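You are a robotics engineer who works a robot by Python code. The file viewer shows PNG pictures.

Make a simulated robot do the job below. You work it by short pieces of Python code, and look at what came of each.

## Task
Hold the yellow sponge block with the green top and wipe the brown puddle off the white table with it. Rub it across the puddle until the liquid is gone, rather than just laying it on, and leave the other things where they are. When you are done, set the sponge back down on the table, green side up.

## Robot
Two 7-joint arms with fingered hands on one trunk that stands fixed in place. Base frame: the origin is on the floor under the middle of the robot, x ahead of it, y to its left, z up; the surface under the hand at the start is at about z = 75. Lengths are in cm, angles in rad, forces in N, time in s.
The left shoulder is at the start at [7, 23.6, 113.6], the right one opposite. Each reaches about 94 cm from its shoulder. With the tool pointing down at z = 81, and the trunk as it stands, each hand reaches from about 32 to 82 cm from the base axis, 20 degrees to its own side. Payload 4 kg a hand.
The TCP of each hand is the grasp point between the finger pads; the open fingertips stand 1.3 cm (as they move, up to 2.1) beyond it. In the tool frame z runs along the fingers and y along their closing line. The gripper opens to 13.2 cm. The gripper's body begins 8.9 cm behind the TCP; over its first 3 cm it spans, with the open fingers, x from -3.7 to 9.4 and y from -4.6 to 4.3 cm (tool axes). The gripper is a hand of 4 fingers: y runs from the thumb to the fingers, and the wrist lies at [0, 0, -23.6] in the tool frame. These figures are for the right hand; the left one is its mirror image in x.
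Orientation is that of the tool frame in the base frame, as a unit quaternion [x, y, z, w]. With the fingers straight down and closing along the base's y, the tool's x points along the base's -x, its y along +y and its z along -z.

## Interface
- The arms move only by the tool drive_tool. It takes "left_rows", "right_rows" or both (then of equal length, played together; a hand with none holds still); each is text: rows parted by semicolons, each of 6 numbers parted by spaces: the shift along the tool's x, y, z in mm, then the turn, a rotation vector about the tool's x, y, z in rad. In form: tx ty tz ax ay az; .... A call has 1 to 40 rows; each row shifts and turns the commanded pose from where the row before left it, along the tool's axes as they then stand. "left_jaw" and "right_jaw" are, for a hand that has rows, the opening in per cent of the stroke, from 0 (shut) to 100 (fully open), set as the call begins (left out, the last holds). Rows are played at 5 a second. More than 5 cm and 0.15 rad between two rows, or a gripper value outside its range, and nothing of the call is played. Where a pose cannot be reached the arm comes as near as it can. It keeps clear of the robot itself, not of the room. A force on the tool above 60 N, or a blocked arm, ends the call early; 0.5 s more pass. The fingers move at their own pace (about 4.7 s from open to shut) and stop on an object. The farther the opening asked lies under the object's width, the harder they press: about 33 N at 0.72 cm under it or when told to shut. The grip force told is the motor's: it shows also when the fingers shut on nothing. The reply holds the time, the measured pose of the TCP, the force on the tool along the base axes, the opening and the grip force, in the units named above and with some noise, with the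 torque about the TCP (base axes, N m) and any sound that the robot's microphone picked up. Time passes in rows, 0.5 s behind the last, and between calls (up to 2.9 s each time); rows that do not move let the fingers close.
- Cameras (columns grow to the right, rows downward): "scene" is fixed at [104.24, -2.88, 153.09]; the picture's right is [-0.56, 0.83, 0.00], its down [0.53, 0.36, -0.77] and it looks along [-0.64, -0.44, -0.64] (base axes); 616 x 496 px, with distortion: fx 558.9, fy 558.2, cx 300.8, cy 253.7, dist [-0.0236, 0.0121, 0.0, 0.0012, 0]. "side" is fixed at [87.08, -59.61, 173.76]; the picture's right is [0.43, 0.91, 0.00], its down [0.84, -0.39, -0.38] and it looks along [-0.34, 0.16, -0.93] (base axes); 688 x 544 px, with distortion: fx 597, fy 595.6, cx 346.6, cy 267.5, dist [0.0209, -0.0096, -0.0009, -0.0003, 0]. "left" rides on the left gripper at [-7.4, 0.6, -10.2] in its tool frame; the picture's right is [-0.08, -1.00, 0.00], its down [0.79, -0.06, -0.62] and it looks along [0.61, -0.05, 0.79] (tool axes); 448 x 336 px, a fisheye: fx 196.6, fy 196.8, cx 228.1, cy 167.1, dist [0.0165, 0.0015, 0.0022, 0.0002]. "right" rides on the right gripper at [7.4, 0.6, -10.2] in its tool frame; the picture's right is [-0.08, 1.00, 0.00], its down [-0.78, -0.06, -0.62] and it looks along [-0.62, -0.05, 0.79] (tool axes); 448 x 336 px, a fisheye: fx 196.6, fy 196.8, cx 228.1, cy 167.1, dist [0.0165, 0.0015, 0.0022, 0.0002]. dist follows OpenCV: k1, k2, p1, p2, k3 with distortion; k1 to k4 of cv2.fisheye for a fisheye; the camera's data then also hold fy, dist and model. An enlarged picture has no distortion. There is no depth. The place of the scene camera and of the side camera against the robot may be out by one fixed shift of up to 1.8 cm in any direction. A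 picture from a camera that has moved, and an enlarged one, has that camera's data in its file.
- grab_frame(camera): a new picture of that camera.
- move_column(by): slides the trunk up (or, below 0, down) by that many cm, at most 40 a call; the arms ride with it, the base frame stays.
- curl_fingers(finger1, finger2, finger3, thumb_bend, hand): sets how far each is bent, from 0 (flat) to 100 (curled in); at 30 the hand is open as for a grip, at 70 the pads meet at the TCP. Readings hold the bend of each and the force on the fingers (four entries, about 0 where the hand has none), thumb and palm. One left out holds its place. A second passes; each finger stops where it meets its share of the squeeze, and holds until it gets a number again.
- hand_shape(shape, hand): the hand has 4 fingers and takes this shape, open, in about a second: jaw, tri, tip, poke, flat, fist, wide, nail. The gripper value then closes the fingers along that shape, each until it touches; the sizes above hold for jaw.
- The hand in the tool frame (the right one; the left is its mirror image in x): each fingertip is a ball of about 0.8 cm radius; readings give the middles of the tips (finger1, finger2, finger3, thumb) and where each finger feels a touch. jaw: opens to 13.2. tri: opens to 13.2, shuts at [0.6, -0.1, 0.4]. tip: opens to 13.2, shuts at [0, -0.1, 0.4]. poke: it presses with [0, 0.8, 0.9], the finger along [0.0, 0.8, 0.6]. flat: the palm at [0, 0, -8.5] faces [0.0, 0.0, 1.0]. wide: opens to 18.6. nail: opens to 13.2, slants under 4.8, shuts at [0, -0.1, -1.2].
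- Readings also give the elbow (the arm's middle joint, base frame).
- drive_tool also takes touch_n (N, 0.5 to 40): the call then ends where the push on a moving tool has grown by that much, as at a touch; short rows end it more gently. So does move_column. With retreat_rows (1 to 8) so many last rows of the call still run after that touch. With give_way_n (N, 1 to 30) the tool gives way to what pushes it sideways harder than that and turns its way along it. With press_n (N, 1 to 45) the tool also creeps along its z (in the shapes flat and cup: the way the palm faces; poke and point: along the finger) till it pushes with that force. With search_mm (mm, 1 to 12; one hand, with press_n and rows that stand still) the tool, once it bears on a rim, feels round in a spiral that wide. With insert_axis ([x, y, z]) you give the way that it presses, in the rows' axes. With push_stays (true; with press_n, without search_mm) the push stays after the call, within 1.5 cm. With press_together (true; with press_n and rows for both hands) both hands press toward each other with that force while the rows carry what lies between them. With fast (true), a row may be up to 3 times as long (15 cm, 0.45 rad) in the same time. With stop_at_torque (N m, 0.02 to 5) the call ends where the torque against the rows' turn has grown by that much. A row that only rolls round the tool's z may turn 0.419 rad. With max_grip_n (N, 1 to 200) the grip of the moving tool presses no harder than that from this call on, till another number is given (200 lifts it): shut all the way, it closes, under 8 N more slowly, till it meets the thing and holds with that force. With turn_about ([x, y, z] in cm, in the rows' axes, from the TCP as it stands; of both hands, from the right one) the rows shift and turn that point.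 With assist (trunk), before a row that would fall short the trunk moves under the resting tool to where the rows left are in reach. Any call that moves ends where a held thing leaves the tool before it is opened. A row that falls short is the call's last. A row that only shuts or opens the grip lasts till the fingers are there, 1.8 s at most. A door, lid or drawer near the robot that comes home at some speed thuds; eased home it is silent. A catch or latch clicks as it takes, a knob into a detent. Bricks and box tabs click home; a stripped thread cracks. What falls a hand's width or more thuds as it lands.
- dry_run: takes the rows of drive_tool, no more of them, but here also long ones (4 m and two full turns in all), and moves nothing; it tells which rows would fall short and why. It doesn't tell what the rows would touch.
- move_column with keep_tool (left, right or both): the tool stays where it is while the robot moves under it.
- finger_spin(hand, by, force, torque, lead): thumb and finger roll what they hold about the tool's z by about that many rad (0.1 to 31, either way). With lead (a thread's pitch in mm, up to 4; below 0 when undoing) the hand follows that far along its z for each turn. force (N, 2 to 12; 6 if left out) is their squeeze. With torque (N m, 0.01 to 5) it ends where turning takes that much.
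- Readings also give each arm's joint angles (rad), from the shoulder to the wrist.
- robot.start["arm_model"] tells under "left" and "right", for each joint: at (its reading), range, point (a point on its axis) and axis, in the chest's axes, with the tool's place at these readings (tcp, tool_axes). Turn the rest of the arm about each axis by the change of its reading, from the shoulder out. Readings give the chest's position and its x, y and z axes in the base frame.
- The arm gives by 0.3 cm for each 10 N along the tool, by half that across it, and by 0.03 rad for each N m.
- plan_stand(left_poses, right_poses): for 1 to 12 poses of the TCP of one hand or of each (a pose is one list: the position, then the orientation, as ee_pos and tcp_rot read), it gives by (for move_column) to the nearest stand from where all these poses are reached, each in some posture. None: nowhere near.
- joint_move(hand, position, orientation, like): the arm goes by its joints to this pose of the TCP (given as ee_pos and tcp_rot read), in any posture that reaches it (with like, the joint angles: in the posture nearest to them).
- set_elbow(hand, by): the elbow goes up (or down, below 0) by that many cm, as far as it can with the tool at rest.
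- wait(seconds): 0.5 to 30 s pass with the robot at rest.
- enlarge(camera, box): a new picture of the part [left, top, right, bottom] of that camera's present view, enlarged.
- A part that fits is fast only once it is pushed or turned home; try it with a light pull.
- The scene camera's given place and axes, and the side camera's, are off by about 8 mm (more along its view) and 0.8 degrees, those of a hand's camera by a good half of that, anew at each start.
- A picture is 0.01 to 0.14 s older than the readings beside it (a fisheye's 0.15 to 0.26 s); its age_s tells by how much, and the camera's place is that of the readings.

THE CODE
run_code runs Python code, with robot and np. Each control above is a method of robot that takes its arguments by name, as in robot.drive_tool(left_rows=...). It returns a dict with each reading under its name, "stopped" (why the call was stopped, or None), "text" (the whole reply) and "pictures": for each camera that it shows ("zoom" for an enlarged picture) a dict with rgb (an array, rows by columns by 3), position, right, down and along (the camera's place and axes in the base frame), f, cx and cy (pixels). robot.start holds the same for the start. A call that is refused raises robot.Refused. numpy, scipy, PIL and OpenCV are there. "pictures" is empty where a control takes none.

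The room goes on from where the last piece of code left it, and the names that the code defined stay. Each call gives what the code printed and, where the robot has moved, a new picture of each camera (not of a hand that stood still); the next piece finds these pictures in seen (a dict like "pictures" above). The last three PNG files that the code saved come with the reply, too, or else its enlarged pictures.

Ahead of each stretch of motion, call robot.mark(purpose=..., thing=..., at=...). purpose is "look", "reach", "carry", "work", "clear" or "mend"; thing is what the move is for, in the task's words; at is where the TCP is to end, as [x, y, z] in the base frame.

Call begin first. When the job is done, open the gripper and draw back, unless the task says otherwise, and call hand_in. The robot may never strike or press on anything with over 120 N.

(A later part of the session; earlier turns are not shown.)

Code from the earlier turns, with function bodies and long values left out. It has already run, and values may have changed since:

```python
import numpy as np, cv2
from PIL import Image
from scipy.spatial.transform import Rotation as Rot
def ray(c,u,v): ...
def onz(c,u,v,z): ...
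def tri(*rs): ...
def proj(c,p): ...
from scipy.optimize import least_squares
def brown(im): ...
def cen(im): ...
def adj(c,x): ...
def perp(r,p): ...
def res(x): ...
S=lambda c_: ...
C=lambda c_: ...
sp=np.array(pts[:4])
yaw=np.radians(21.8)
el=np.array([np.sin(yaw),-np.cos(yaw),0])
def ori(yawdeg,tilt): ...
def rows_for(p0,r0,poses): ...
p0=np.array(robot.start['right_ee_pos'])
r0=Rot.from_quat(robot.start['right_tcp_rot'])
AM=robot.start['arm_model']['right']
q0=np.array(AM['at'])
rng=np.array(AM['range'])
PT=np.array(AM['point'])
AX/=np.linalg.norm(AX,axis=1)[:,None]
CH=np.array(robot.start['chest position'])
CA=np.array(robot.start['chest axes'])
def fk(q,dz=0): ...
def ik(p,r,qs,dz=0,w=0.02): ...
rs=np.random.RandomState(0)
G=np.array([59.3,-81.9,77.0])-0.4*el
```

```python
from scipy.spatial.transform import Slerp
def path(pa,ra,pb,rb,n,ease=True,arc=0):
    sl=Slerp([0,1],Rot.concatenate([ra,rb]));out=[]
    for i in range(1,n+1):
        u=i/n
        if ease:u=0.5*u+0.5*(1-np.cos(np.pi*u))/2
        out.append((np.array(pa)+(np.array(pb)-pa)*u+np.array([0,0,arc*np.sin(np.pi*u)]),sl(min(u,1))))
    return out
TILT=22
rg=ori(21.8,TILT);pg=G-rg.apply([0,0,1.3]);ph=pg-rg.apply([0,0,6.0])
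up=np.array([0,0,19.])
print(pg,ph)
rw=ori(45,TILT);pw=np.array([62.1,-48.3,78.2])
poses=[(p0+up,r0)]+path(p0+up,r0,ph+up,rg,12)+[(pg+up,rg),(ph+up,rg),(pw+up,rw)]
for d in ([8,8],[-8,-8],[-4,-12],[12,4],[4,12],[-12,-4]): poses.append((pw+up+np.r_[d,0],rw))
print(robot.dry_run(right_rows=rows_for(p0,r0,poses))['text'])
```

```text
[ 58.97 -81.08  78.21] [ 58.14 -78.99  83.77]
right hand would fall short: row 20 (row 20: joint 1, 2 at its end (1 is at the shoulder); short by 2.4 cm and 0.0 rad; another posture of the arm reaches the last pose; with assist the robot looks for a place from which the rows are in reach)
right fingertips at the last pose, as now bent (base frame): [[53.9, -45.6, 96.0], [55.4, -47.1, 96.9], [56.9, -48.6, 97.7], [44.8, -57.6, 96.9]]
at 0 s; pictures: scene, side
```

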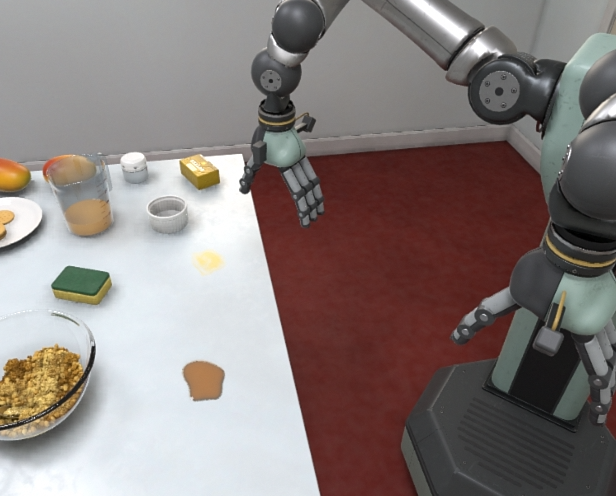

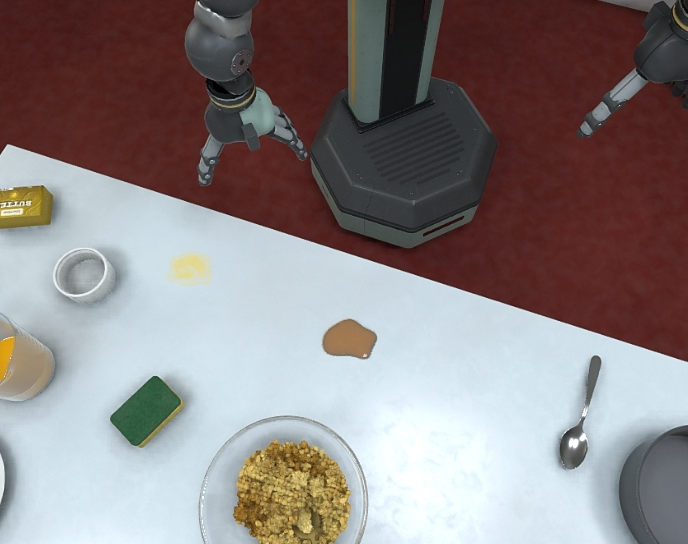

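```python
robot.mark(purpose='reach',thing='yellow sponge block with the green top',at=[float(v) for v in pg])
o=robot.move_column(by=-19,keep_tool='right')
print(o['text'])
def cur(o): return np.array(o['right_ee_pos']),Rot.from_quat(o['right_tcp_rot'])
p,r=cur(o)
ph=pg-rg.apply([0,0,5.0])
rows=rows_for(p,r,path(p,r,ph,rg,14,arc=2.0))
d=robot.dry_run(right_rows=rows)['text'];print(d)
if 'every row is in reach' in d and not o['stopped']:
    o=robot.drive_tool(right_rows=rows,right_jaw=74)
    print(o['text'])
```

```text
time_s: 3.5
left_ee_pos: [57.41, -3.12, 86.54]
left_tcp_rot: [0.0, 1.0, 0.0, -0.002]
left_force: [0.3, -0.5, -0.6]
left_ft_torque: [-0.03, 0.03, 0.01]
left_gripper_width: 13.18
left_gripper_force: 0.0
left_shape: jaw
left_bend: [30.0, 30.0, 30.0, 30.0]
left_finger forces: [0.0, 0.0, 0.0, 0.0, 0.0, 0.1]
left_fingertips: [[-2.29, 7.37, 0.53], [0.05, 7.4, 0.54], [2.31, 7.34, 0.51], [-0.01, -7.69, 0.46]]
left_joint angles: [2.419, -0.161, -2.334, 1.227, -0.986, 1.077, -1.763]
left_elbow: [31.05, 15.57, 118.53]
right_ee_pos: [35.39, -51.71, 95.13]
right_tcp_rot: [0.0, 1.0, 0.0, -0.001]
right_force: [0.1, 0.8, 0.4]
right_ft_torque: [-0.01, 0.01, 0.0]
right_gripper_width: 13.19
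right_gripper_force: 0.1
right_shape: jaw
right_bend: [30.0, 30.0, 30.0, 30.0]
right_finger forces: [0.0, 0.0, 0.0, 0.0, 0.1, 0.0]
right_fingertips: [[2.29, 7.36, 0.47], [-0.02, 7.45, 0.5], [-2.26, 7.4, 0.43], [-0.03, -7.46, 0.46]]
right_joint angles: [0.134, 2.515, -0.093, 1.744, -1.47, 0.935, 0.108]
right_elbow: [6.29, -43.81, 123.03]
trunk travel left (down, up): [-42.5, 51.5]
chest position: [0.22, -0.29, 94.67]
chest axes: [[1.0, 0.0, -0.0027], [0.0, 1.0, 0.0019], [0.0027, -0.0019, 1.0]]
every row is in reach
right fingertips at the last pose, as now bent (base frame): [[64.4, -74.6, 81.6], [65.2, -76.6, 82.5], [66.0, -78.6, 83.3], [51.4, -82.1, 82.5]]
time_s: 7.5
left_ee_pos: [57.42, -3.13, 86.52]
left_tcp_rot: [0.0, 1.0, 0.0, -0.002]
left_force: [0.0, 0.3, -0.1]
left_ft_torque: [0.0, 0.01, -0.01]
left_gripper_width: 13.18
left_gripper_force: 0.1
left_shape: jaw
left_bend: [30.0, 30.0, 30.0, 30.0]
left_finger forces: [0.0, 0.1, 0.0, 0.1, 0.0, 0.1]
left_fingertips: [[-2.29, 7.37, 0.53], [0.05, 7.4, 0.54], [2.31, 7.34, 0.51], [-0.01, -7.69, 0.46]]
left_joint angles: [2.423, -0.159, -2.332, 1.23, -0.986, 1.075, -1.761]
left_elbow: [30.84, 15.75, 118.81]
right_ee_pos: [58.29, -79.15, 82.93]
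right_tcp_rot: [0.55, 0.813, -0.107, 0.158]
right_force: [0.4, -0.3, 0.0]
right_ft_torque: [0.0, 0.01, 0.0]
right_gripper_width: 9.77
right_gripper_force: 0.0
right_shape: jaw
right_bend: [41.0, 41.0, 41.0, 41.0]
right_finger forces: [0.2, 0.0, 0.0, 0.1, 0.1, 0.0]
right_fingertips: [[2.28, 5.62, 0.52], [0.03, 5.57, 0.68], [-2.28, 5.62, 0.63], [-0.02, -5.81, 0.41]]
right_joint angles: [-1.04, 2.456, -0.082, 0.475, -0.841, 0.976, 1.241]
right_elbow: [31.74, -45.61, 105.27]
right joints allow a turn about the tool's z of: [1.745, -5.76]
trunk travel left (down, up): [-42.5, 51.5]
chest position: [0.36, -0.22, 94.54]
chest axes: [[1.0, 0.0, -0.0037], [0.0, 1.0, 0.0022], [0.0037, -0.0022, 1.0]]
at 8 s; pictures: scene, right, left, side
```

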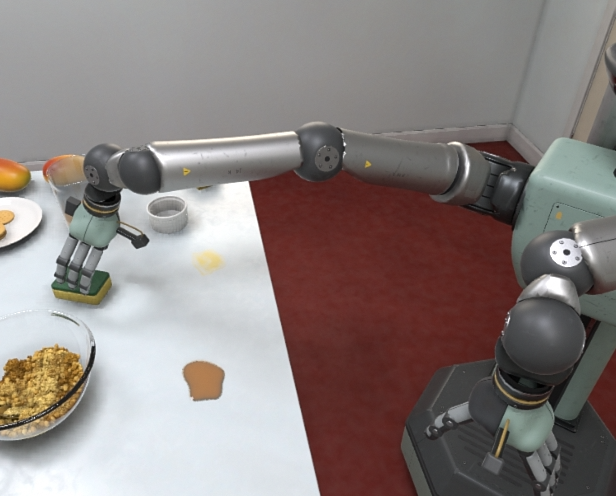

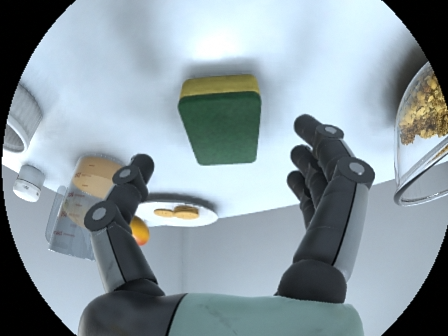

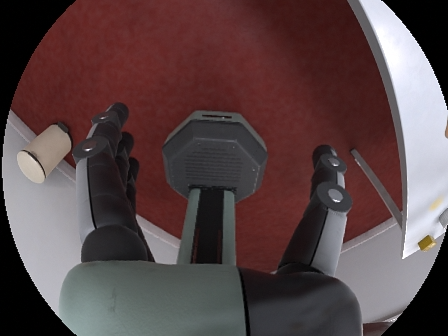

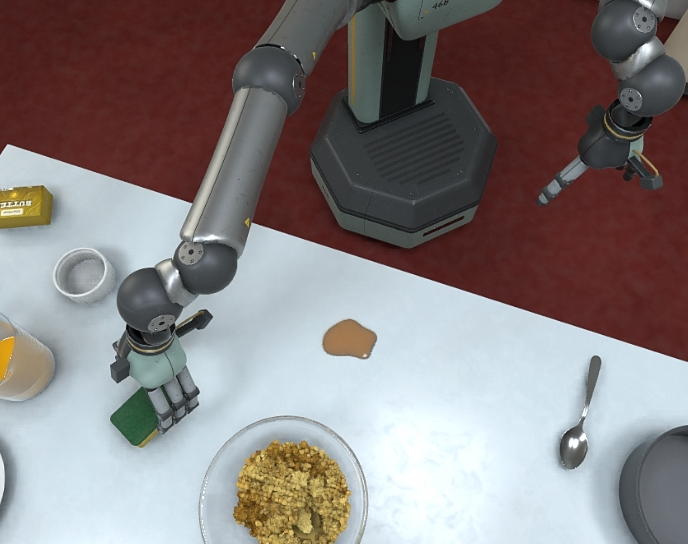

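```python
p,r=cur(o)
tips=[p+r.apply(t) for t in o['right_fingertips']];print(np.array(tips))
H1=robot.enlarge(camera='right',box=[110,50,340,220])['pictures']['zoom']
H2=robot.enlarge(camera='scene',box=[30,245,130,325])['pictures']['zoom']
H3=robot.enlarge(camera='side',box=[100,365,220,460])['pictures']['zoom']
for n,cam in (('h1',H1),('h2',C(H2)),('h3',S(H3))):
    im=cam['rgb'].copy()
    for t in tips:
        uv=proj(cam,t);rad=cam['f']*0.8/((t-cam['position'])@cam['along']);print(n,uv)
        cv2.circle(im,(int(uv[0]),int(uv[1])),int(rad),(255,0,0),1)
    for dz in (0,3.1):
        uv=np.array([proj(cam,q-[0,0,dz]) for q in sp]);cv2.polylines(im,[uv.astype(np.int32)],True,(255,0,255),1)
    Image.fromarray(im).save(n+'.png');print(im.shape)
```

```text
[[ 62.79 -75.28  81.59]
 [ 63.54 -77.29  82.29]
 [ 64.38 -79.24  83.2 ]
 [ 52.96 -81.47  82.56]]
h1 [373.8  217.84]
h1 [360.05 265.05]
h1 [352.47 305.96]
h1 [102.91 286.16]
(448, 448, 3)
h2 [340.31 289.02]
h2 [269.07 260.03]
h2 [194.71 227.93]
h2 [450.25  17.65]
(500, 616, 3)
h3 [506.88 249.09]
h3 [437.46 305.49]
h3 [366.9  364.43]
h3 [154.04  10.78]
(541, 688, 3)
at 8 s; pictures: h1.png, h2.png, h3.png
```

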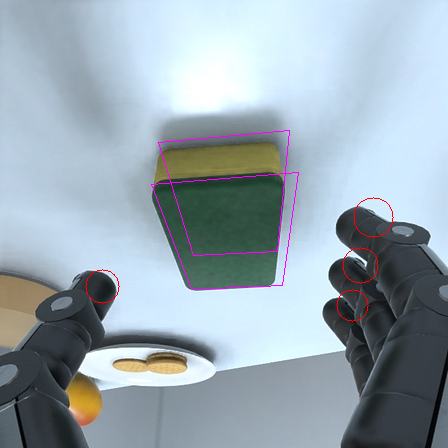

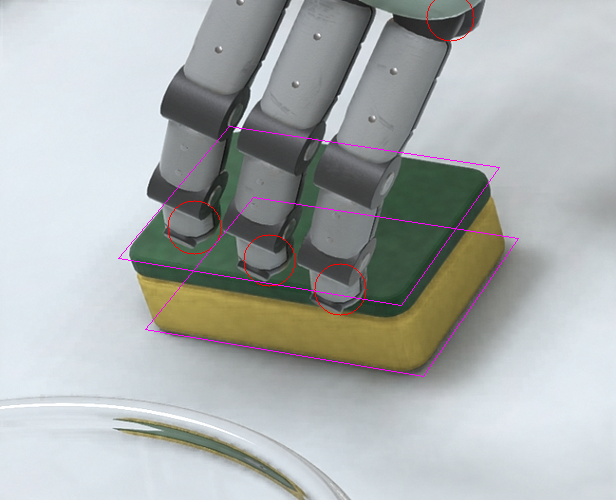

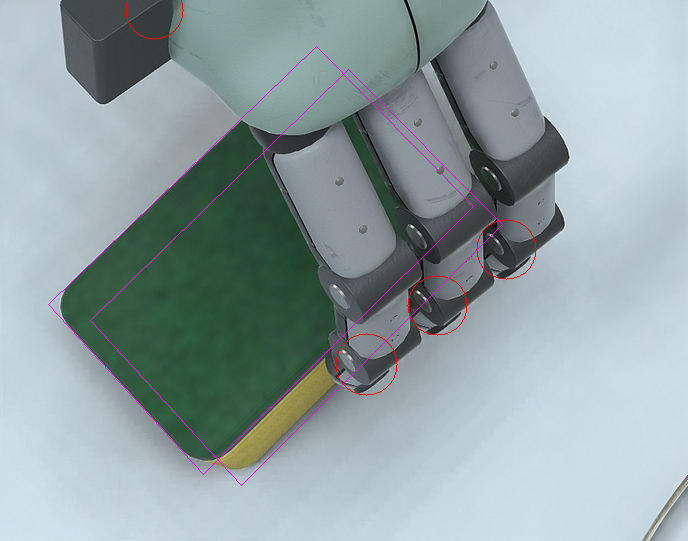

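```python
def show(o):
    for k in ('time_s','stopped','right_ee_pos','right_tcp_rot','right_force','right_ft_torque','right_gripper_width','right_gripper_force','right_finger forces','right_fingertips','right_joint angles'):
        print(k,o.get(k))
    print([l for l in o['text'].split('\n') if not l.startswith(('left_','right_ee','right_tcp','right_force:','right_ft','right_gripper','right_finger','right_joint','chest','trunk','right_shape','right_bend','right_elbow','time_s'))])
G=np.array([59.25,-81.9,77.0])-0.5*el
pg=G-rg.apply([0,0,0.55]);print(pg)
rows=rows_for(p,r,path(p,r,pg,rg,8))
d=robot.dry_run(right_rows=rows)['text'];print(d)
if 'every row is in reach' in d:
    o=robot.drive_tool(right_rows=rows,touch_n=4)
    show(o)
    p,r=cur(o)
    print(np.array([p+r.apply(t) for t in o['right_fingertips']]))
    robot.enlarge(camera='scene',box=[30,245,130,325])
    robot.enlarge(camera='right',box=[110,70,340,240])
```

```text
[ 58.99 -81.24  77.51]
every row is in reach
right fingertips at the last pose, as now bent (base frame): [[63.5, -77.4, 76.1], [64.3, -79.4, 76.9], [65.0, -81.4, 77.8], [53.6, -83.6, 77.1]]
time_s 10.4
stopped None
right_ee_pos [58.93, -81.25, 77.46]
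right_tcp_rot [0.55, 0.813, -0.107, 0.158]
right_force [0.4, 0.0, 0.6]
right_ft_torque [-0.04, 0.02, -0.02]
right_gripper_width 9.77
right_gripper_force 0.0
right_finger forces [0.0, 0.0, 0.0, 0.1, 0.0, 0.0]
right_fingertips [[2.28, 5.62, 0.52], [0.03, 5.57, 0.68], [-2.28, 5.62, 0.63], [-0.02, -5.81, 0.41]]
right_joint angles [-1.127, 2.424, -0.199, 0.497, -0.483, 0.991, 1.55]
["right joints allow a turn about the tool's z of: [1.396, -5.411]"]
[[ 63.43 -77.38  76.12]
 [ 64.18 -79.39  76.82]
 [ 65.02 -81.34  77.73]
 [ 53.6  -83.57  77.09]]
at 10 s; pictures: scene, right, side, 053_zoom.png, 054_zoom.png
```

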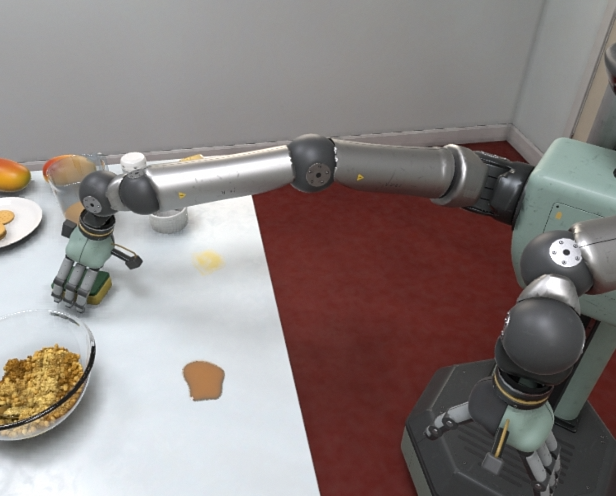

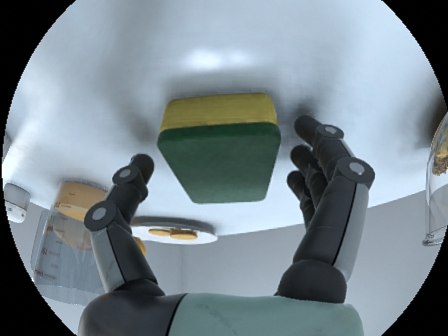

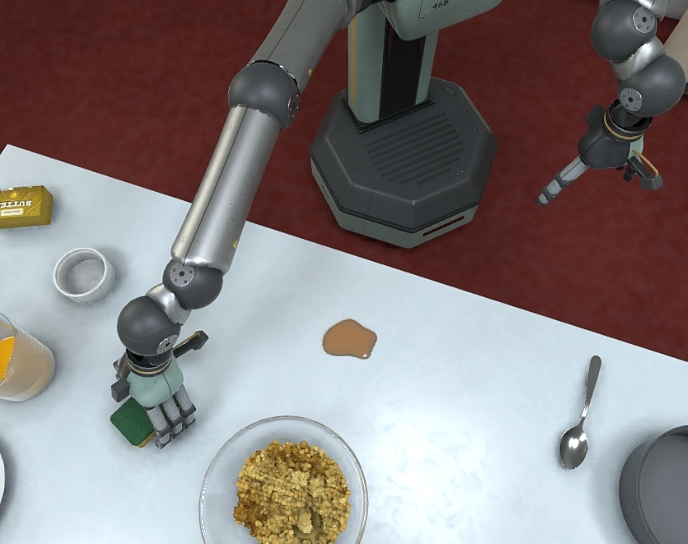

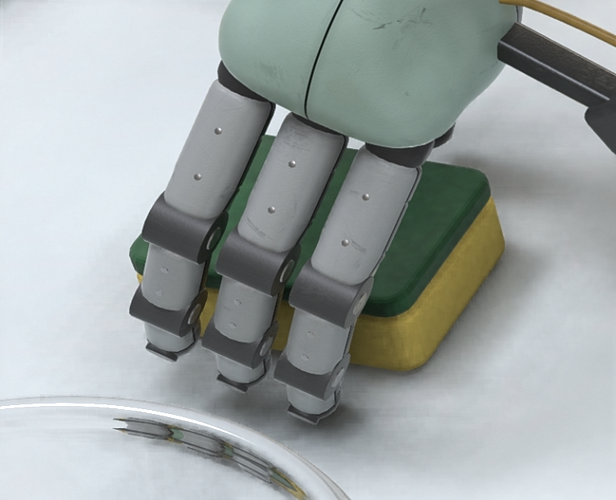

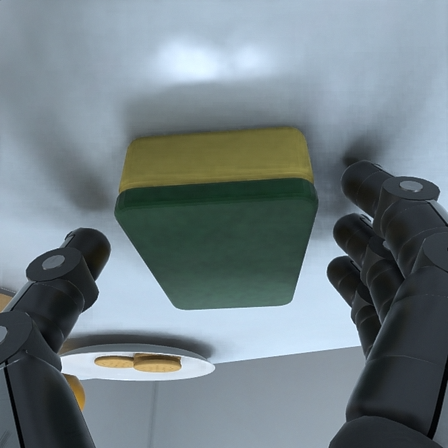

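```python
Z='0 0 0 0 0 0'
o=robot.drive_tool(right_rows='; '.join([Z]*8),right_jaw=0,max_grip_n=16)
show(o);p,r=cur(o)
print(np.array([p+r.apply(t) for t in o['right_fingertips']]))
robot.enlarge(camera='scene',box=[30,245,130,325])
HG=robot.enlarge(camera='right',box=[110,70,340,240])['pictures']['zoom']
```

```text
time_s 16.9
stopped None
right_ee_pos [58.9, -81.26, 77.47]
right_tcp_rot [0.551, 0.812, -0.109, 0.157]
right_force [-1.2, -0.3, 1.7]
right_ft_torque [-0.04, 0.04, -0.01]
right_gripper_width 3.17
right_gripper_force 7.6
right_finger forces [0.1, 0.0, 0.1, 0.1, 0.0, 0.2]
right_fingertips [[2.3, 0.37, 0.58], [-0.03, 0.35, 0.49], [-2.29, 0.27, 0.61], [-0.08, -4.67, 0.42]]
right_joint angles [-1.129, 2.424, -0.201, 0.496, -0.483, 0.991, 1.55]
['right_mean force: [0.09, -0.01, 0.69]', "right joints allow a turn about the tool's z of: [1.396, -5.411]"]
[[ 58.53 -79.35  76.07]
 [ 59.3  -81.33  77.03]
 [ 60.02 -83.35  77.76]
 [ 54.64 -83.2   77.13]]
at 17 s; pictures: scene, right, side, 057_zoom.png, 058_zoom.png
```

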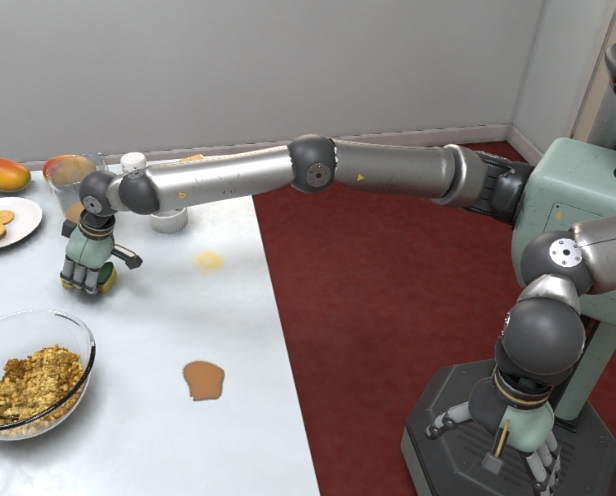

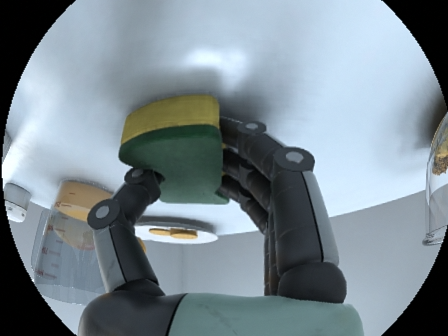

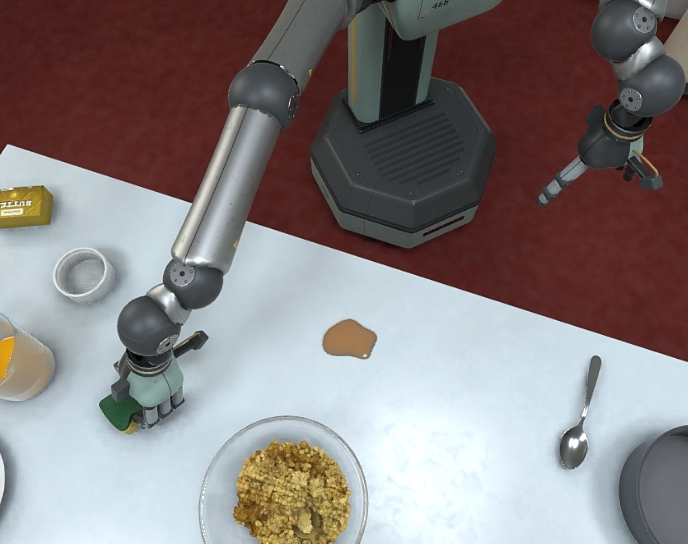

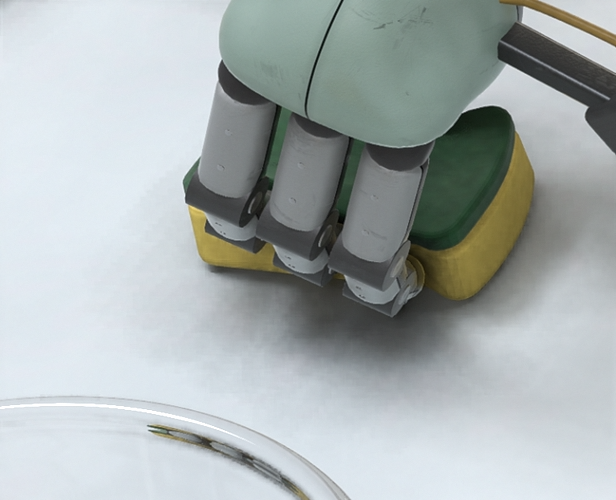

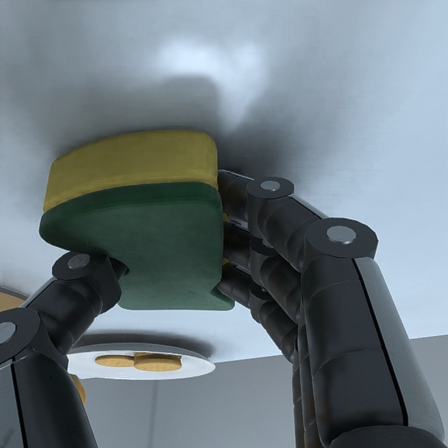

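```python
PC=np.array([62.1,-48.3,0]);U=np.array([1,1,0])/2**.5;V=np.array([1,-1,0])/2**.5
def tcp_at(u,v,z): return PC+U*(u+2.3)+V*(v-0.2-0.7)+np.array([0,0,z])
rw=ori(45,21)
ps=tcp_at(-8,0,79.5);print(ps)
robot.mark(purpose='carry',thing='yellow sponge block with the green top',at=[float(v) for v in ps])
def bez(P_,ra,rb,n,rdelay=0.0):
    sl=Slerp([0,1],Rot.concatenate([ra,rb]));out=[];P_=[np.array(q,float) for q in P_]
    for i in range(1,n+1):
        t=i/n;t=0.6*t+0.4*(1-np.cos(np.pi*t))/2
        q=(1-t)**3*P_[0]+3*(1-t)**2*t*P_[1]+3*(1-t)*t*t*P_[2]+t**3*P_[3]
        s_=min(1,3*t*t-2*t**3)
        out.append((q,sl(s_)))
    return out
poses=bez([p,p+[-1,3,7],ps+[0,-5,4],ps],r,rw,16)
rows=rows_for(p,r,poses)
chk=poses+[(tcp_at(u,v,77.2),rw) for u,v in ((-8,0),(8,0),(8,2),(-8,2),(-8,-2),(8,-2))]
d=robot.dry_run(right_rows=rows_for(p,r,chk))['text'];print(d)
if 'every row is in reach' in d:
    o=robot.drive_tool(right_rows=rows)
    show(o);p,r=cur(o)
    print(np.array([p+r.apply(t) for t in o['right_fingertips']]))
    robot.enlarge(camera='scene',box=[130,290,270,420])
    robot.enlarge(camera='right',box=[110,50,340,240])
```

```text
[ 57.43 -51.69  79.5 ]
every row is in reach
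right fingertips at the last pose, as now bent (base frame): [[66.2, -37.3, 76.0], [67.7, -38.8, 76.9], [69.2, -40.4, 77.7], [64.1, -42.4, 77.0]]
time_s 21.0
stopped None
right_ee_pos [57.49, -51.77, 79.66]
right_tcp_rot [0.377, 0.908, -0.066, 0.17]
right_force [0.5, 0.1, 0.2]
right_ft_torque [0.0, -0.01, 0.03]
right_gripper_width 3.17
right_gripper_force 7.6
right_finger forces [0.1, 0.0, 0.0, 0.1, 0.0, 0.0]
right_fingertips [[2.3, 0.37, 0.58], [-0.03, 0.35, 0.49], [-2.29, 0.27, 0.61], [-0.08, -4.67, 0.42]]
right_joint angles [-0.475, 2.354, 0.283, 1.674, -1.054, 0.281, 1.382]
["right joints allow a turn about the tool's z of: [1.745, -4.538]"]
[[ 56.39 -50.13  78.3 ]
 [ 57.88 -51.66  79.22]
 [ 59.35 -53.25  79.91]
 [ 54.35 -55.23  79.26]]
at 21 s; pictures: scene, right, side, 062_zoom.png, 063_zoom.png
```

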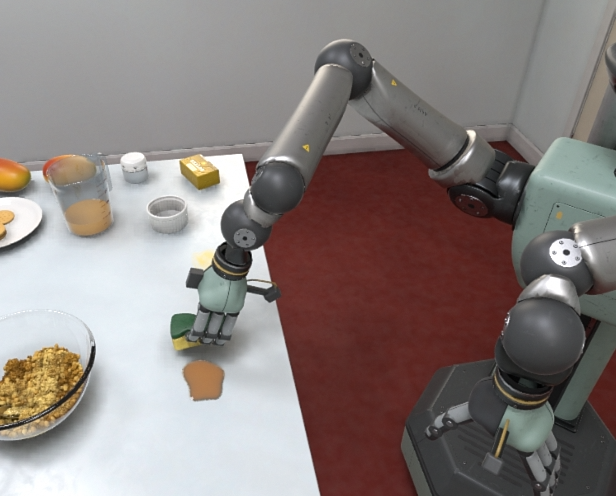

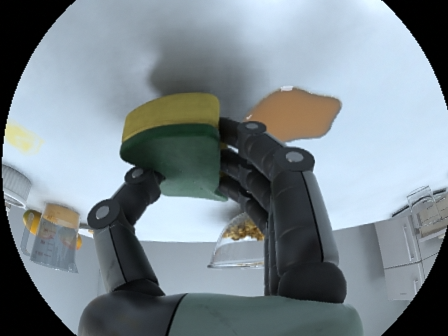

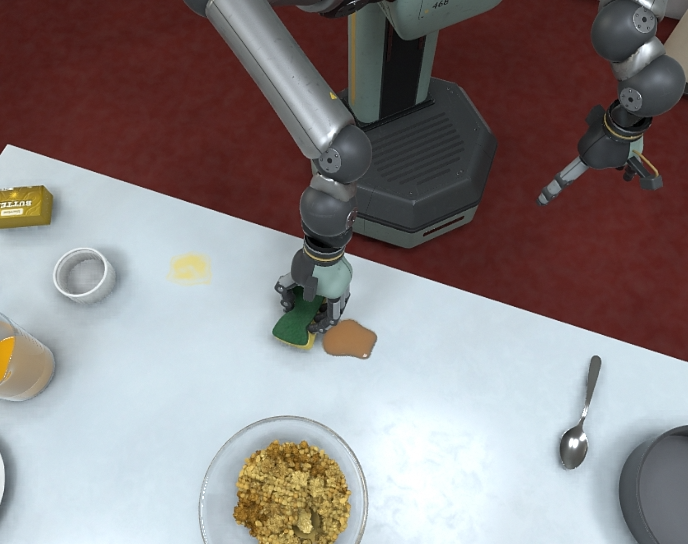

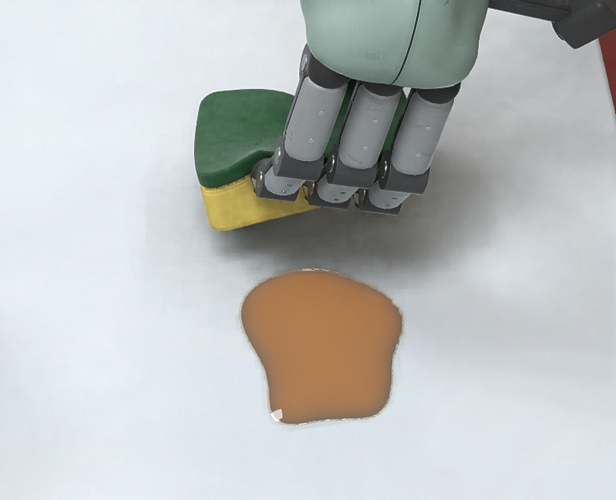

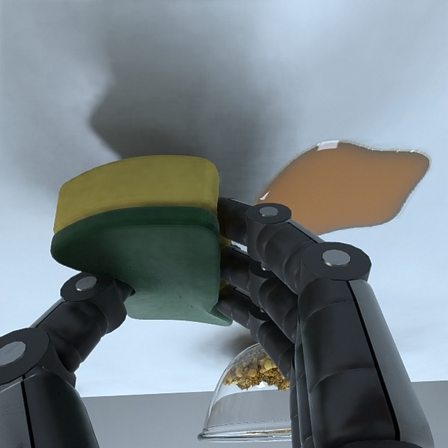

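```python
pt=tcp_at(-8,0,77.1)
robot.mark(purpose='work',thing='brown puddle',at=[float(v) for v in pt])
poses=[(np.r_[pt[:2],z],rw) for z in (79.1,78.6,78.15,77.85,77.65,77.5,77.35,77.22,77.1)]
o=robot.drive_tool(right_rows=rows_for(p,r,poses)+'; '+Z+'; '+Z+'; '+Z,touch_n=4)
show(o);p,r=cur(o)
print(np.array([p+r.apply(t) for t in o['right_fingertips']]))
robot.enlarge(camera='scene',box=[150,310,260,410])
robot.enlarge(camera='right',box=[110,50,340,240]);
```

```text
time_s 23.4
stopped stopped in row 10 (right hand): the force on the tool changed by as much as was asked; the commanded pose now lies on the row's line, as far along as the tool got
right_ee_pos [57.34, -51.72, 77.36]
right_tcp_rot [0.372, 0.91, -0.072, 0.171]
right_force [0.8, -0.6, 1.2]
right_ft_torque [-0.08, 0.03, 0.01]
right_gripper_width 2.43
right_gripper_force 15.9
right_finger forces [0.0, 0.0, 0.1, 0.1, 0.0, 0.0]
right_fingertips [[2.3, 0.03, 0.51], [0.02, 0.02, 0.51], [-2.27, -0.24, 0.41], [0.07, -4.27, 0.3]]
right_joint angles [-0.51, 2.344, 0.281, 1.7, -1.028, 0.232, 1.398]
["right joints allow a turn about the tool's z of: [1.745, -4.538]", "stopped in row 10 (right hand): the force on the tool changed by as much as was asked; the commanded pose now lies on the row's line, as far along as the tool got"]
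[[ 55.96 -50.33  76.05]
 [ 57.47 -51.82  76.88]
 [ 58.79 -53.48  77.81]
 [ 54.38 -54.8   77.07]]
at 23 s; pictures: scene, right, side, 066_zoom.png, 067_zoom.png
```

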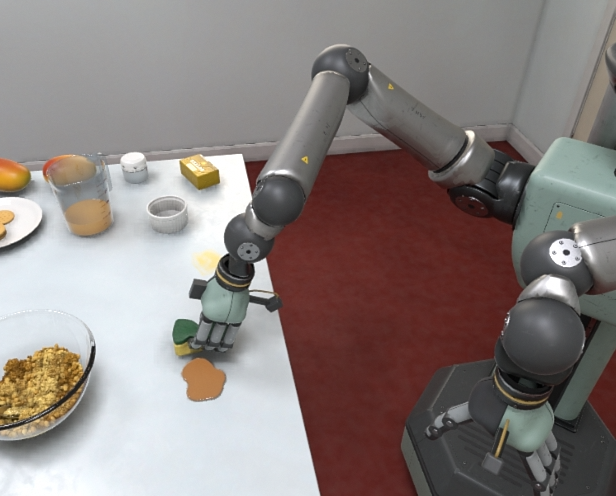

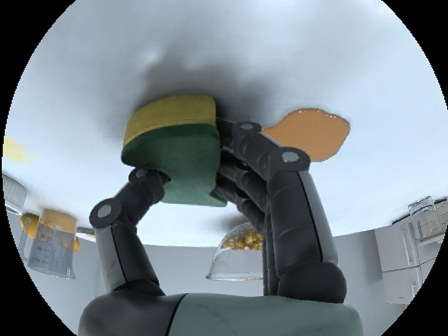

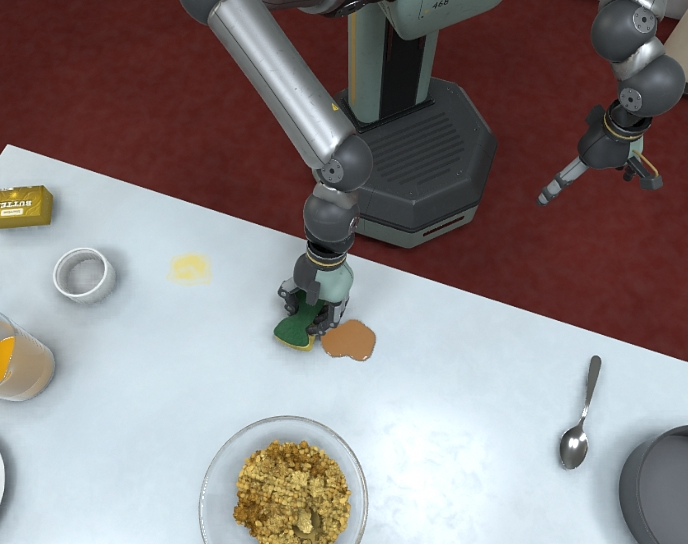

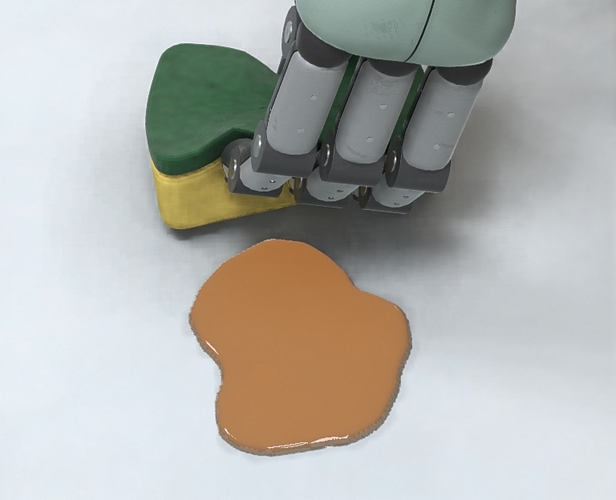

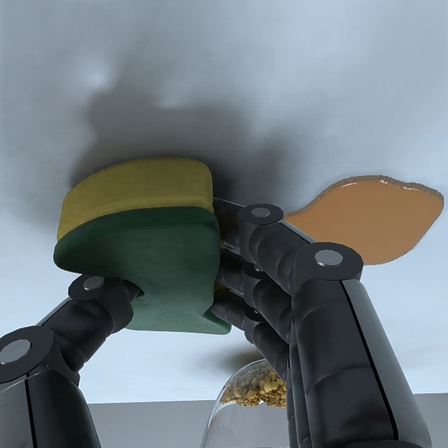

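```python
A1=robot.enlarge(camera='right',box=[170,75,290,165])['pictures']['zoom']
A2=robot.enlarge(camera='side',box=[265,280,385,375])['pictures']['zoom']
A3=robot.enlarge(camera='left',box=[390,20,448,130])['pictures']['zoom']
Image.fromarray(np.clip(255*(A1['rgb']/255.)**0.6,0,255).astype(np.uint8)).resize((896,896)).save('a1.png')
Image.fromarray(A2['rgb']).save('a2.png');Image.fromarray(A3['rgb']).save('a3.png')
_,k=cen(A2['rgb'])
pp=np.array([onz(S(A2),*q,75.05) for q in k[::10]])-PC
print((pp@U).min(),(pp@U).max(),(pp@V).min(),(pp@V).max())
```

```text
-4.6440193994192045 4.240509849095189 -3.707449093167007 3.5004608884311703
at 23 s; pictures: a1.png, a2.png, a3.png
```

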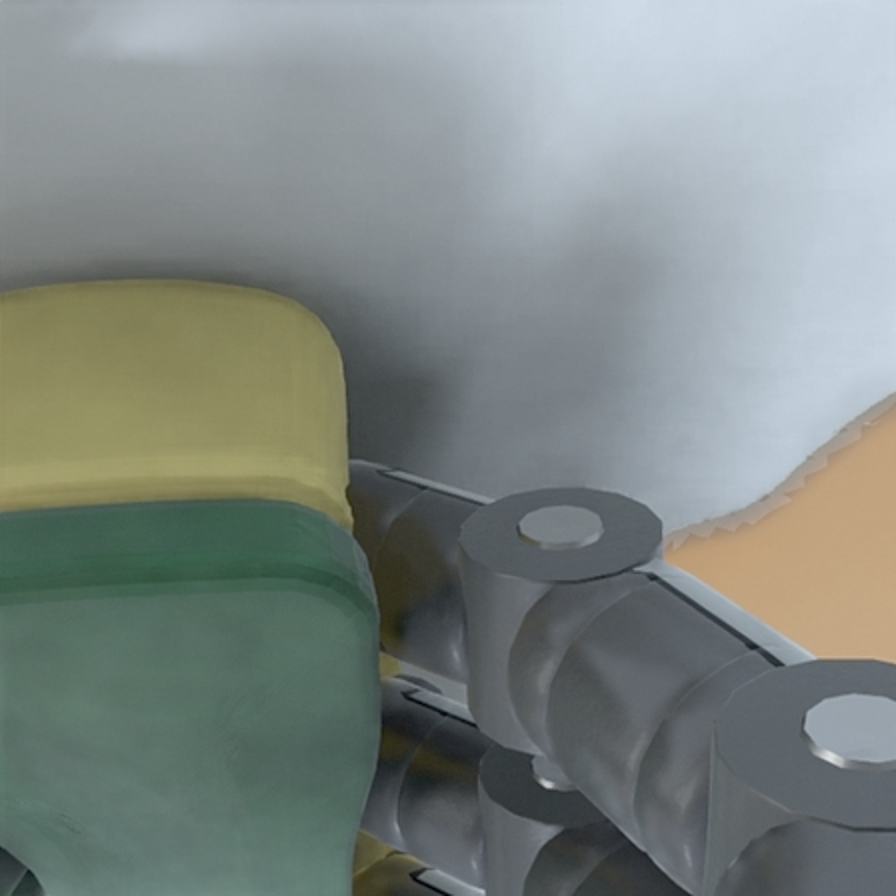

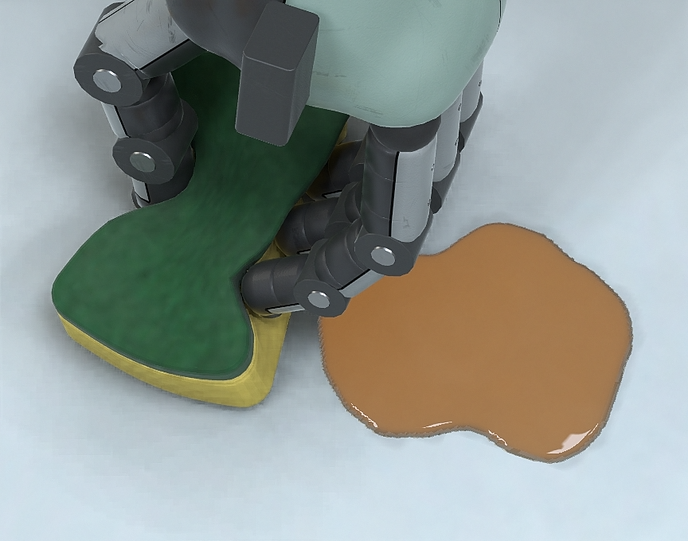

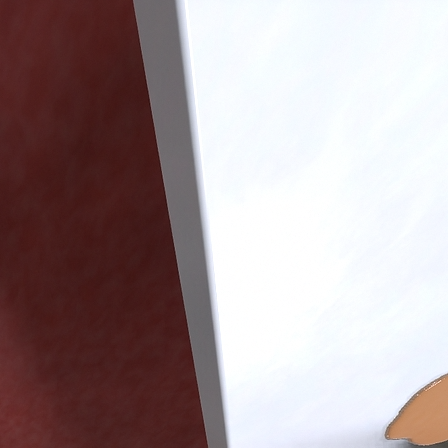

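```python
def stroke(uv0,uv1,n,z=77.3):
    return path(tcp_at(*uv0,z),rw,tcp_at(*uv1,z),rw,n)
ax=[float(v) for v in rw.inv().apply([0,0,-1])]
robot.mark(purpose='work',thing='brown puddle',at=[float(v) for v in tcp_at(8,0,77.3)])
rows=rows_for(tcp_at(-8,0,77.3),rw,stroke((-8,0),(8,0),20))
o=robot.drive_tool(right_rows=rows,press_n=3.5,insert_axis=ax)
show(o);p,r=cur(o)
print(np.array([p+r.apply(t) for t in o['right_fingertips']]))
robot.enlarge(camera='scene',box=[130,310,300,450])
robot.enlarge(camera='side',box=[265,270,445,410])
robot.enlarge(camera='right',box=[40,40,340,240]);
```

```text
time_s 27.9
stopped None
right_ee_pos [68.56, -40.26, 77.31]
right_tcp_rot [0.372, 0.909, -0.073, 0.171]
right_force [-1.6, -0.9, 3.5]
right_ft_torque [-0.12, 0.11, -0.03]
right_gripper_width 2.26
right_gripper_force 16.5
right_finger forces [0.8, 0.0, 0.0, 0.0, 0.0, 0.0]
right_fingertips [[2.33, -0.24, 0.52], [0.02, -0.07, 0.49], [-2.32, -0.27, 0.39], [0.09, -4.06, 0.3]]
right_joint angles [-0.946, 2.578, 0.759, 1.306, -1.223, 0.243, 1.419]
['right_touch: [[2.81, -0.28, 1.41], -, -, -]', "right joints allow a turn about the tool's z of: [1.571, -4.363]"]
[[ 66.98 -39.05  75.98]
 [ 68.62 -40.42  76.85]
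 [ 70.01 -42.07  77.8 ]
 [ 65.73 -43.17  77.02]]
at 28 s; pictures: scene, right, side, 073_zoom.png, 074_zoom.png, 075_zoom.png
```

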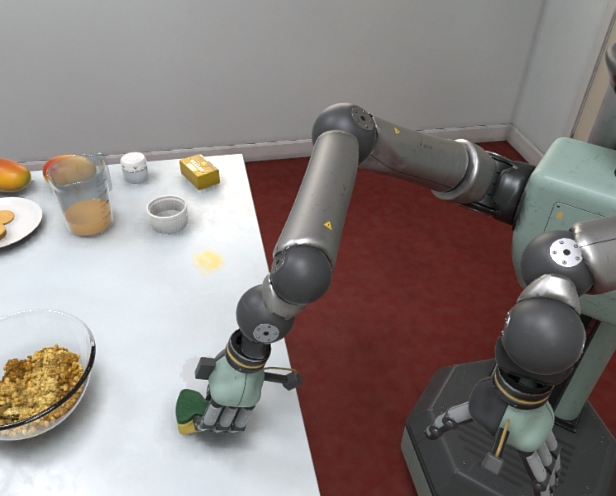

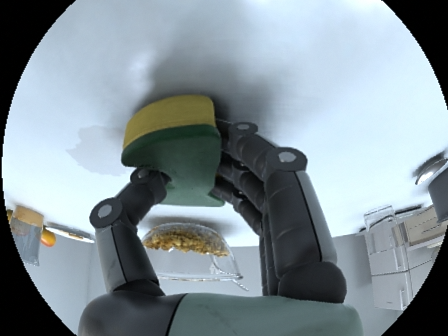

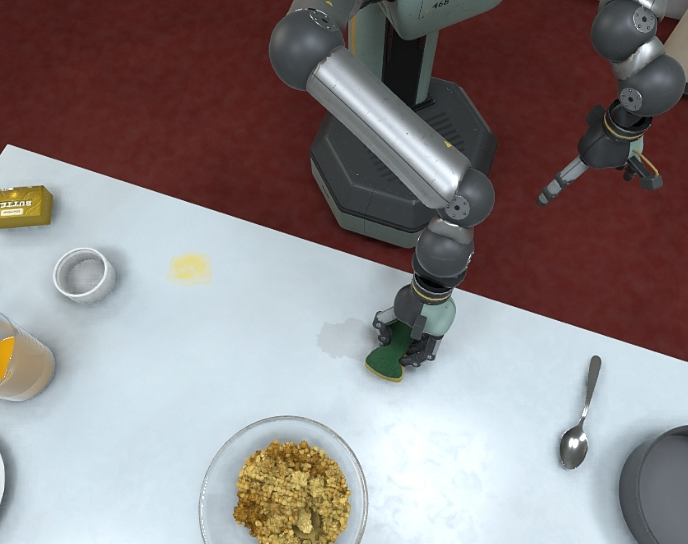

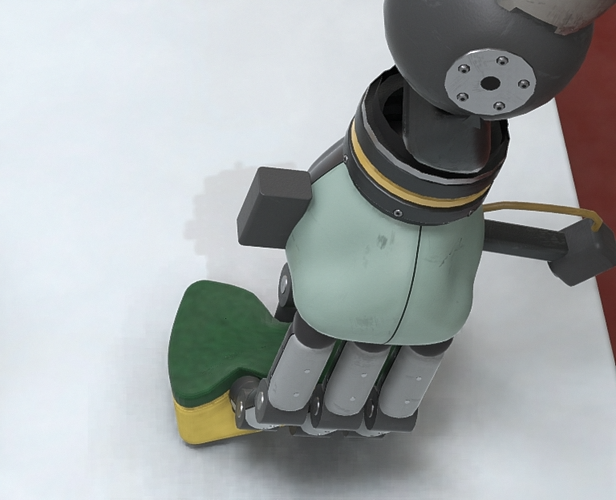

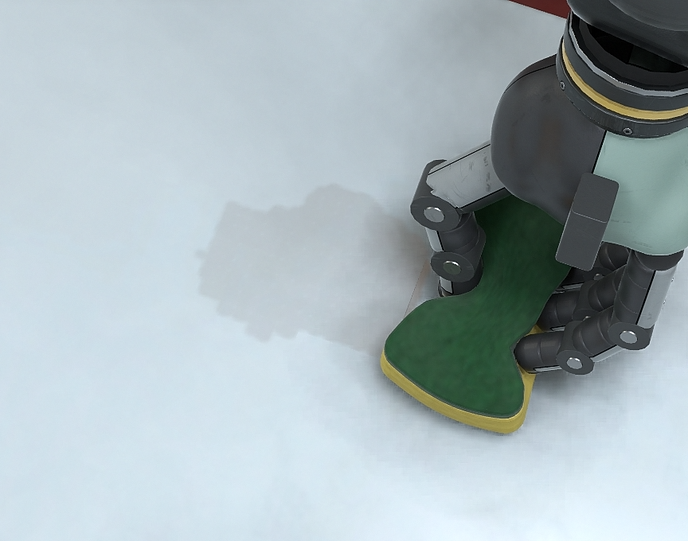

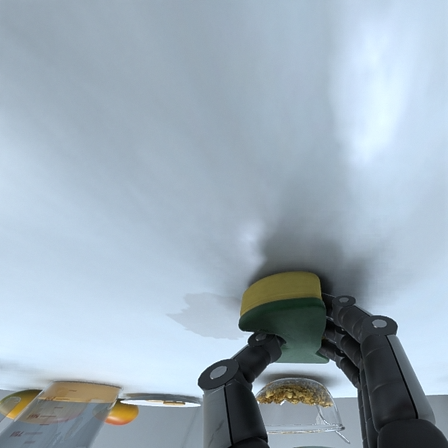

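```python
rw0=rw;rw=ori(45,19)
ax=[float(v) for v in ori(45,20).inv().apply([0,0,-1])]
robot.mark(purpose='work',thing='brown puddle',at=[float(v) for v in tcp_at(-8.5,0,77.3)])
poses=stroke((8,0),(-8.5,0),16)
poses=[(q,ori(45,21-2*min(1,(i+1)/4))) for i,(q,_) in enumerate(poses)]
o=robot.drive_tool(right_rows=rows_for(tcp_at(8,0,77.3),rw0,poses),press_n=3.5,insert_axis=ax)
show(o);p,r=cur(o)
print(np.array([p+r.apply(t) for t in o['right_fingertips']]))
robot.enlarge(camera='scene',box=[130,320,300,460])
B2=robot.enlarge(camera='side',box=[265,270,445,410])['pictures']['zoom']
robot.enlarge(camera='right',box=[130,50,380,240]);
```

```text
time_s 31.6
stopped None
right_ee_pos [57.08, -52.01, 77.31]
right_tcp_rot [0.372, 0.912, -0.065, 0.159]
right_force [1.5, 0.9, 3.0]
right_ft_torque [-0.08, 0.01, 0.01]
right_gripper_width 2.21
right_gripper_force 15.6
right_finger forces [0.0, 0.0, 0.0, 0.1, 0.1, 0.0]
right_fingertips [[2.3, -0.1, 0.48], [0.02, -0.07, 0.49], [-2.29, -0.16, 0.32], [-0.05, -4.01, 0.27]]
right_joint angles [-0.653, 2.162, 0.611, 1.634, -1.29, 0.119, 1.265]
["right joints allow a turn about the tool's z of: [1.745, -4.538]"]
[[ 55.58 -50.68  76.08]
 [ 57.14 -52.16  76.84]
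 [ 58.59 -53.71  77.78]
 [ 54.37 -54.97  77.07]]
at 32 s; pictures: scene, right, side, 078_zoom.png, 079_zoom.png, 080_zoom.png
```

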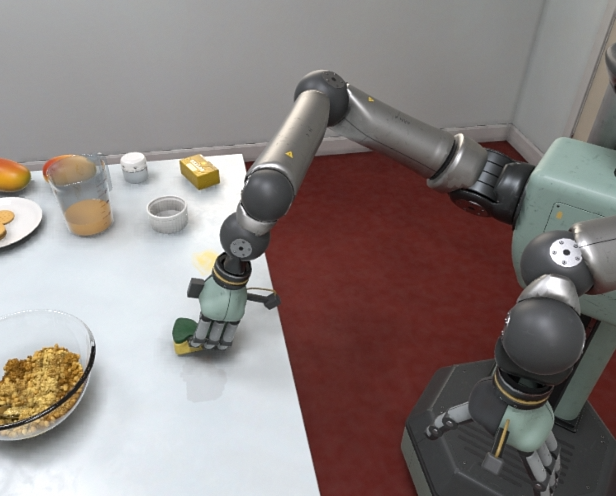

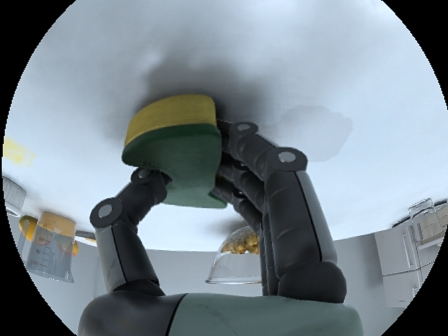

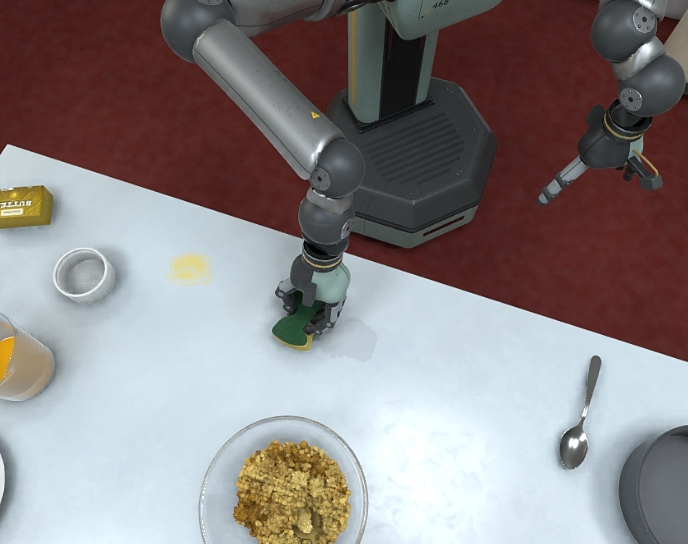

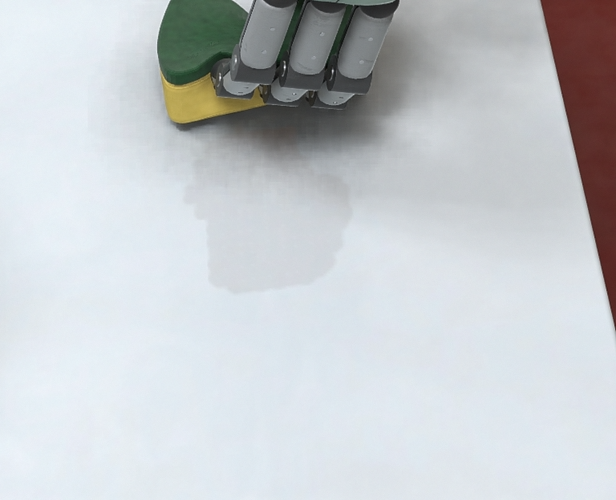

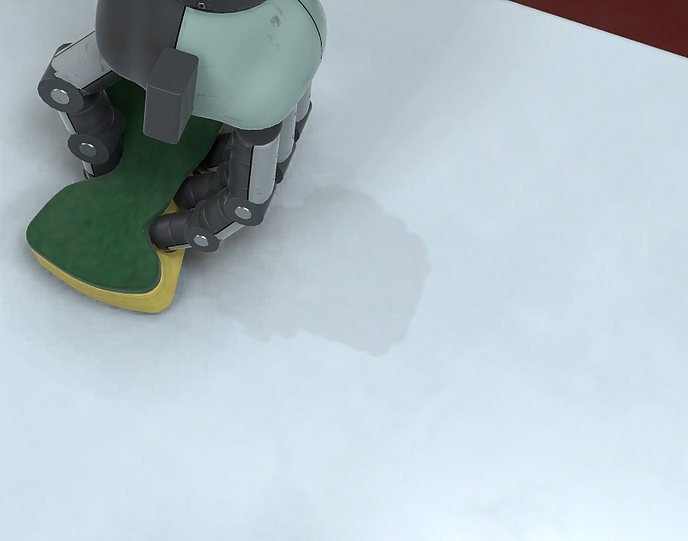

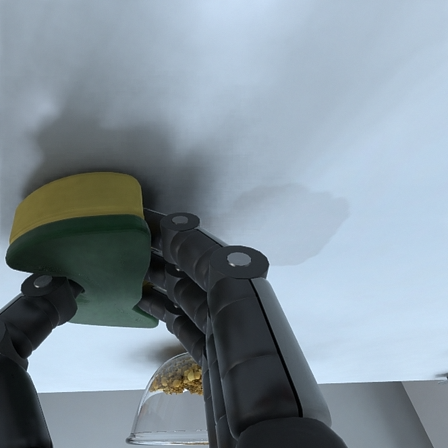

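```python
def film(c):
    im=c['rgb'].astype(float)
    a=im[250:320,365:400].mean((0,1));b=im[270:340,435:465].mean((0,1));return np.round(100*(1-a/b),1)
print('before',film(B2))
ax=[float(v) for v in rw.inv().apply([0,0,-1])]
robot.mark(purpose='work',thing='brown puddle',at=[float(v) for v in tcp_at(-8.5,0,77.3)])
n=32
poses=[(tcp_at(-0.75-7.75*np.cos(2*np.pi*i/n),1.0*np.sin(2*np.pi*i/n),77.3),rw) for i in range(1,n+1)]
o=robot.drive_tool(right_rows=rows_for(tcp_at(-8.5,0,77.3),rw,poses),press_n=5,insert_axis=ax)
show(o);p,r=cur(o)
robot.enlarge(camera='scene',box=[130,320,300,460])
B3=robot.enlarge(camera='side',box=[265,270,445,410])['pictures']['zoom']
robot.enlarge(camera='right',box=[130,50,380,240]);
print('after',film(B3))
```

```text
before [5.2 5.9 6.4]
time_s 38.4
stopped None
right_ee_pos [57.04, -51.85, 77.13]
right_tcp_rot [0.373, 0.913, -0.064, 0.154]
right_force [2.2, 1.8, 5.0]
right_ft_torque [-0.1, 0.05, 0.02]
right_gripper_width 2.21
right_gripper_force 16.1
right_finger forces [1.4, 0.0, 0.0, 0.0, 0.0, 0.0]
right_fingertips [[2.3, -0.1, 0.48], [0.02, -0.07, 0.49], [-2.29, -0.16, 0.32], [-0.05, -4.01, 0.27]]
right_joint angles [-0.641, 2.187, 0.572, 1.628, -1.265, 0.147, 1.274]
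['right_touch: [[2.8, -0.3, 1.43], -, -, -]', "right joints allow a turn about the tool's z of: [1.745, -4.538]"]
after [3.4 3.5 3.7]
at 38 s; pictures: scene, side, 083_zoom.png, 084_zoom.png, 085_zoom.png
```

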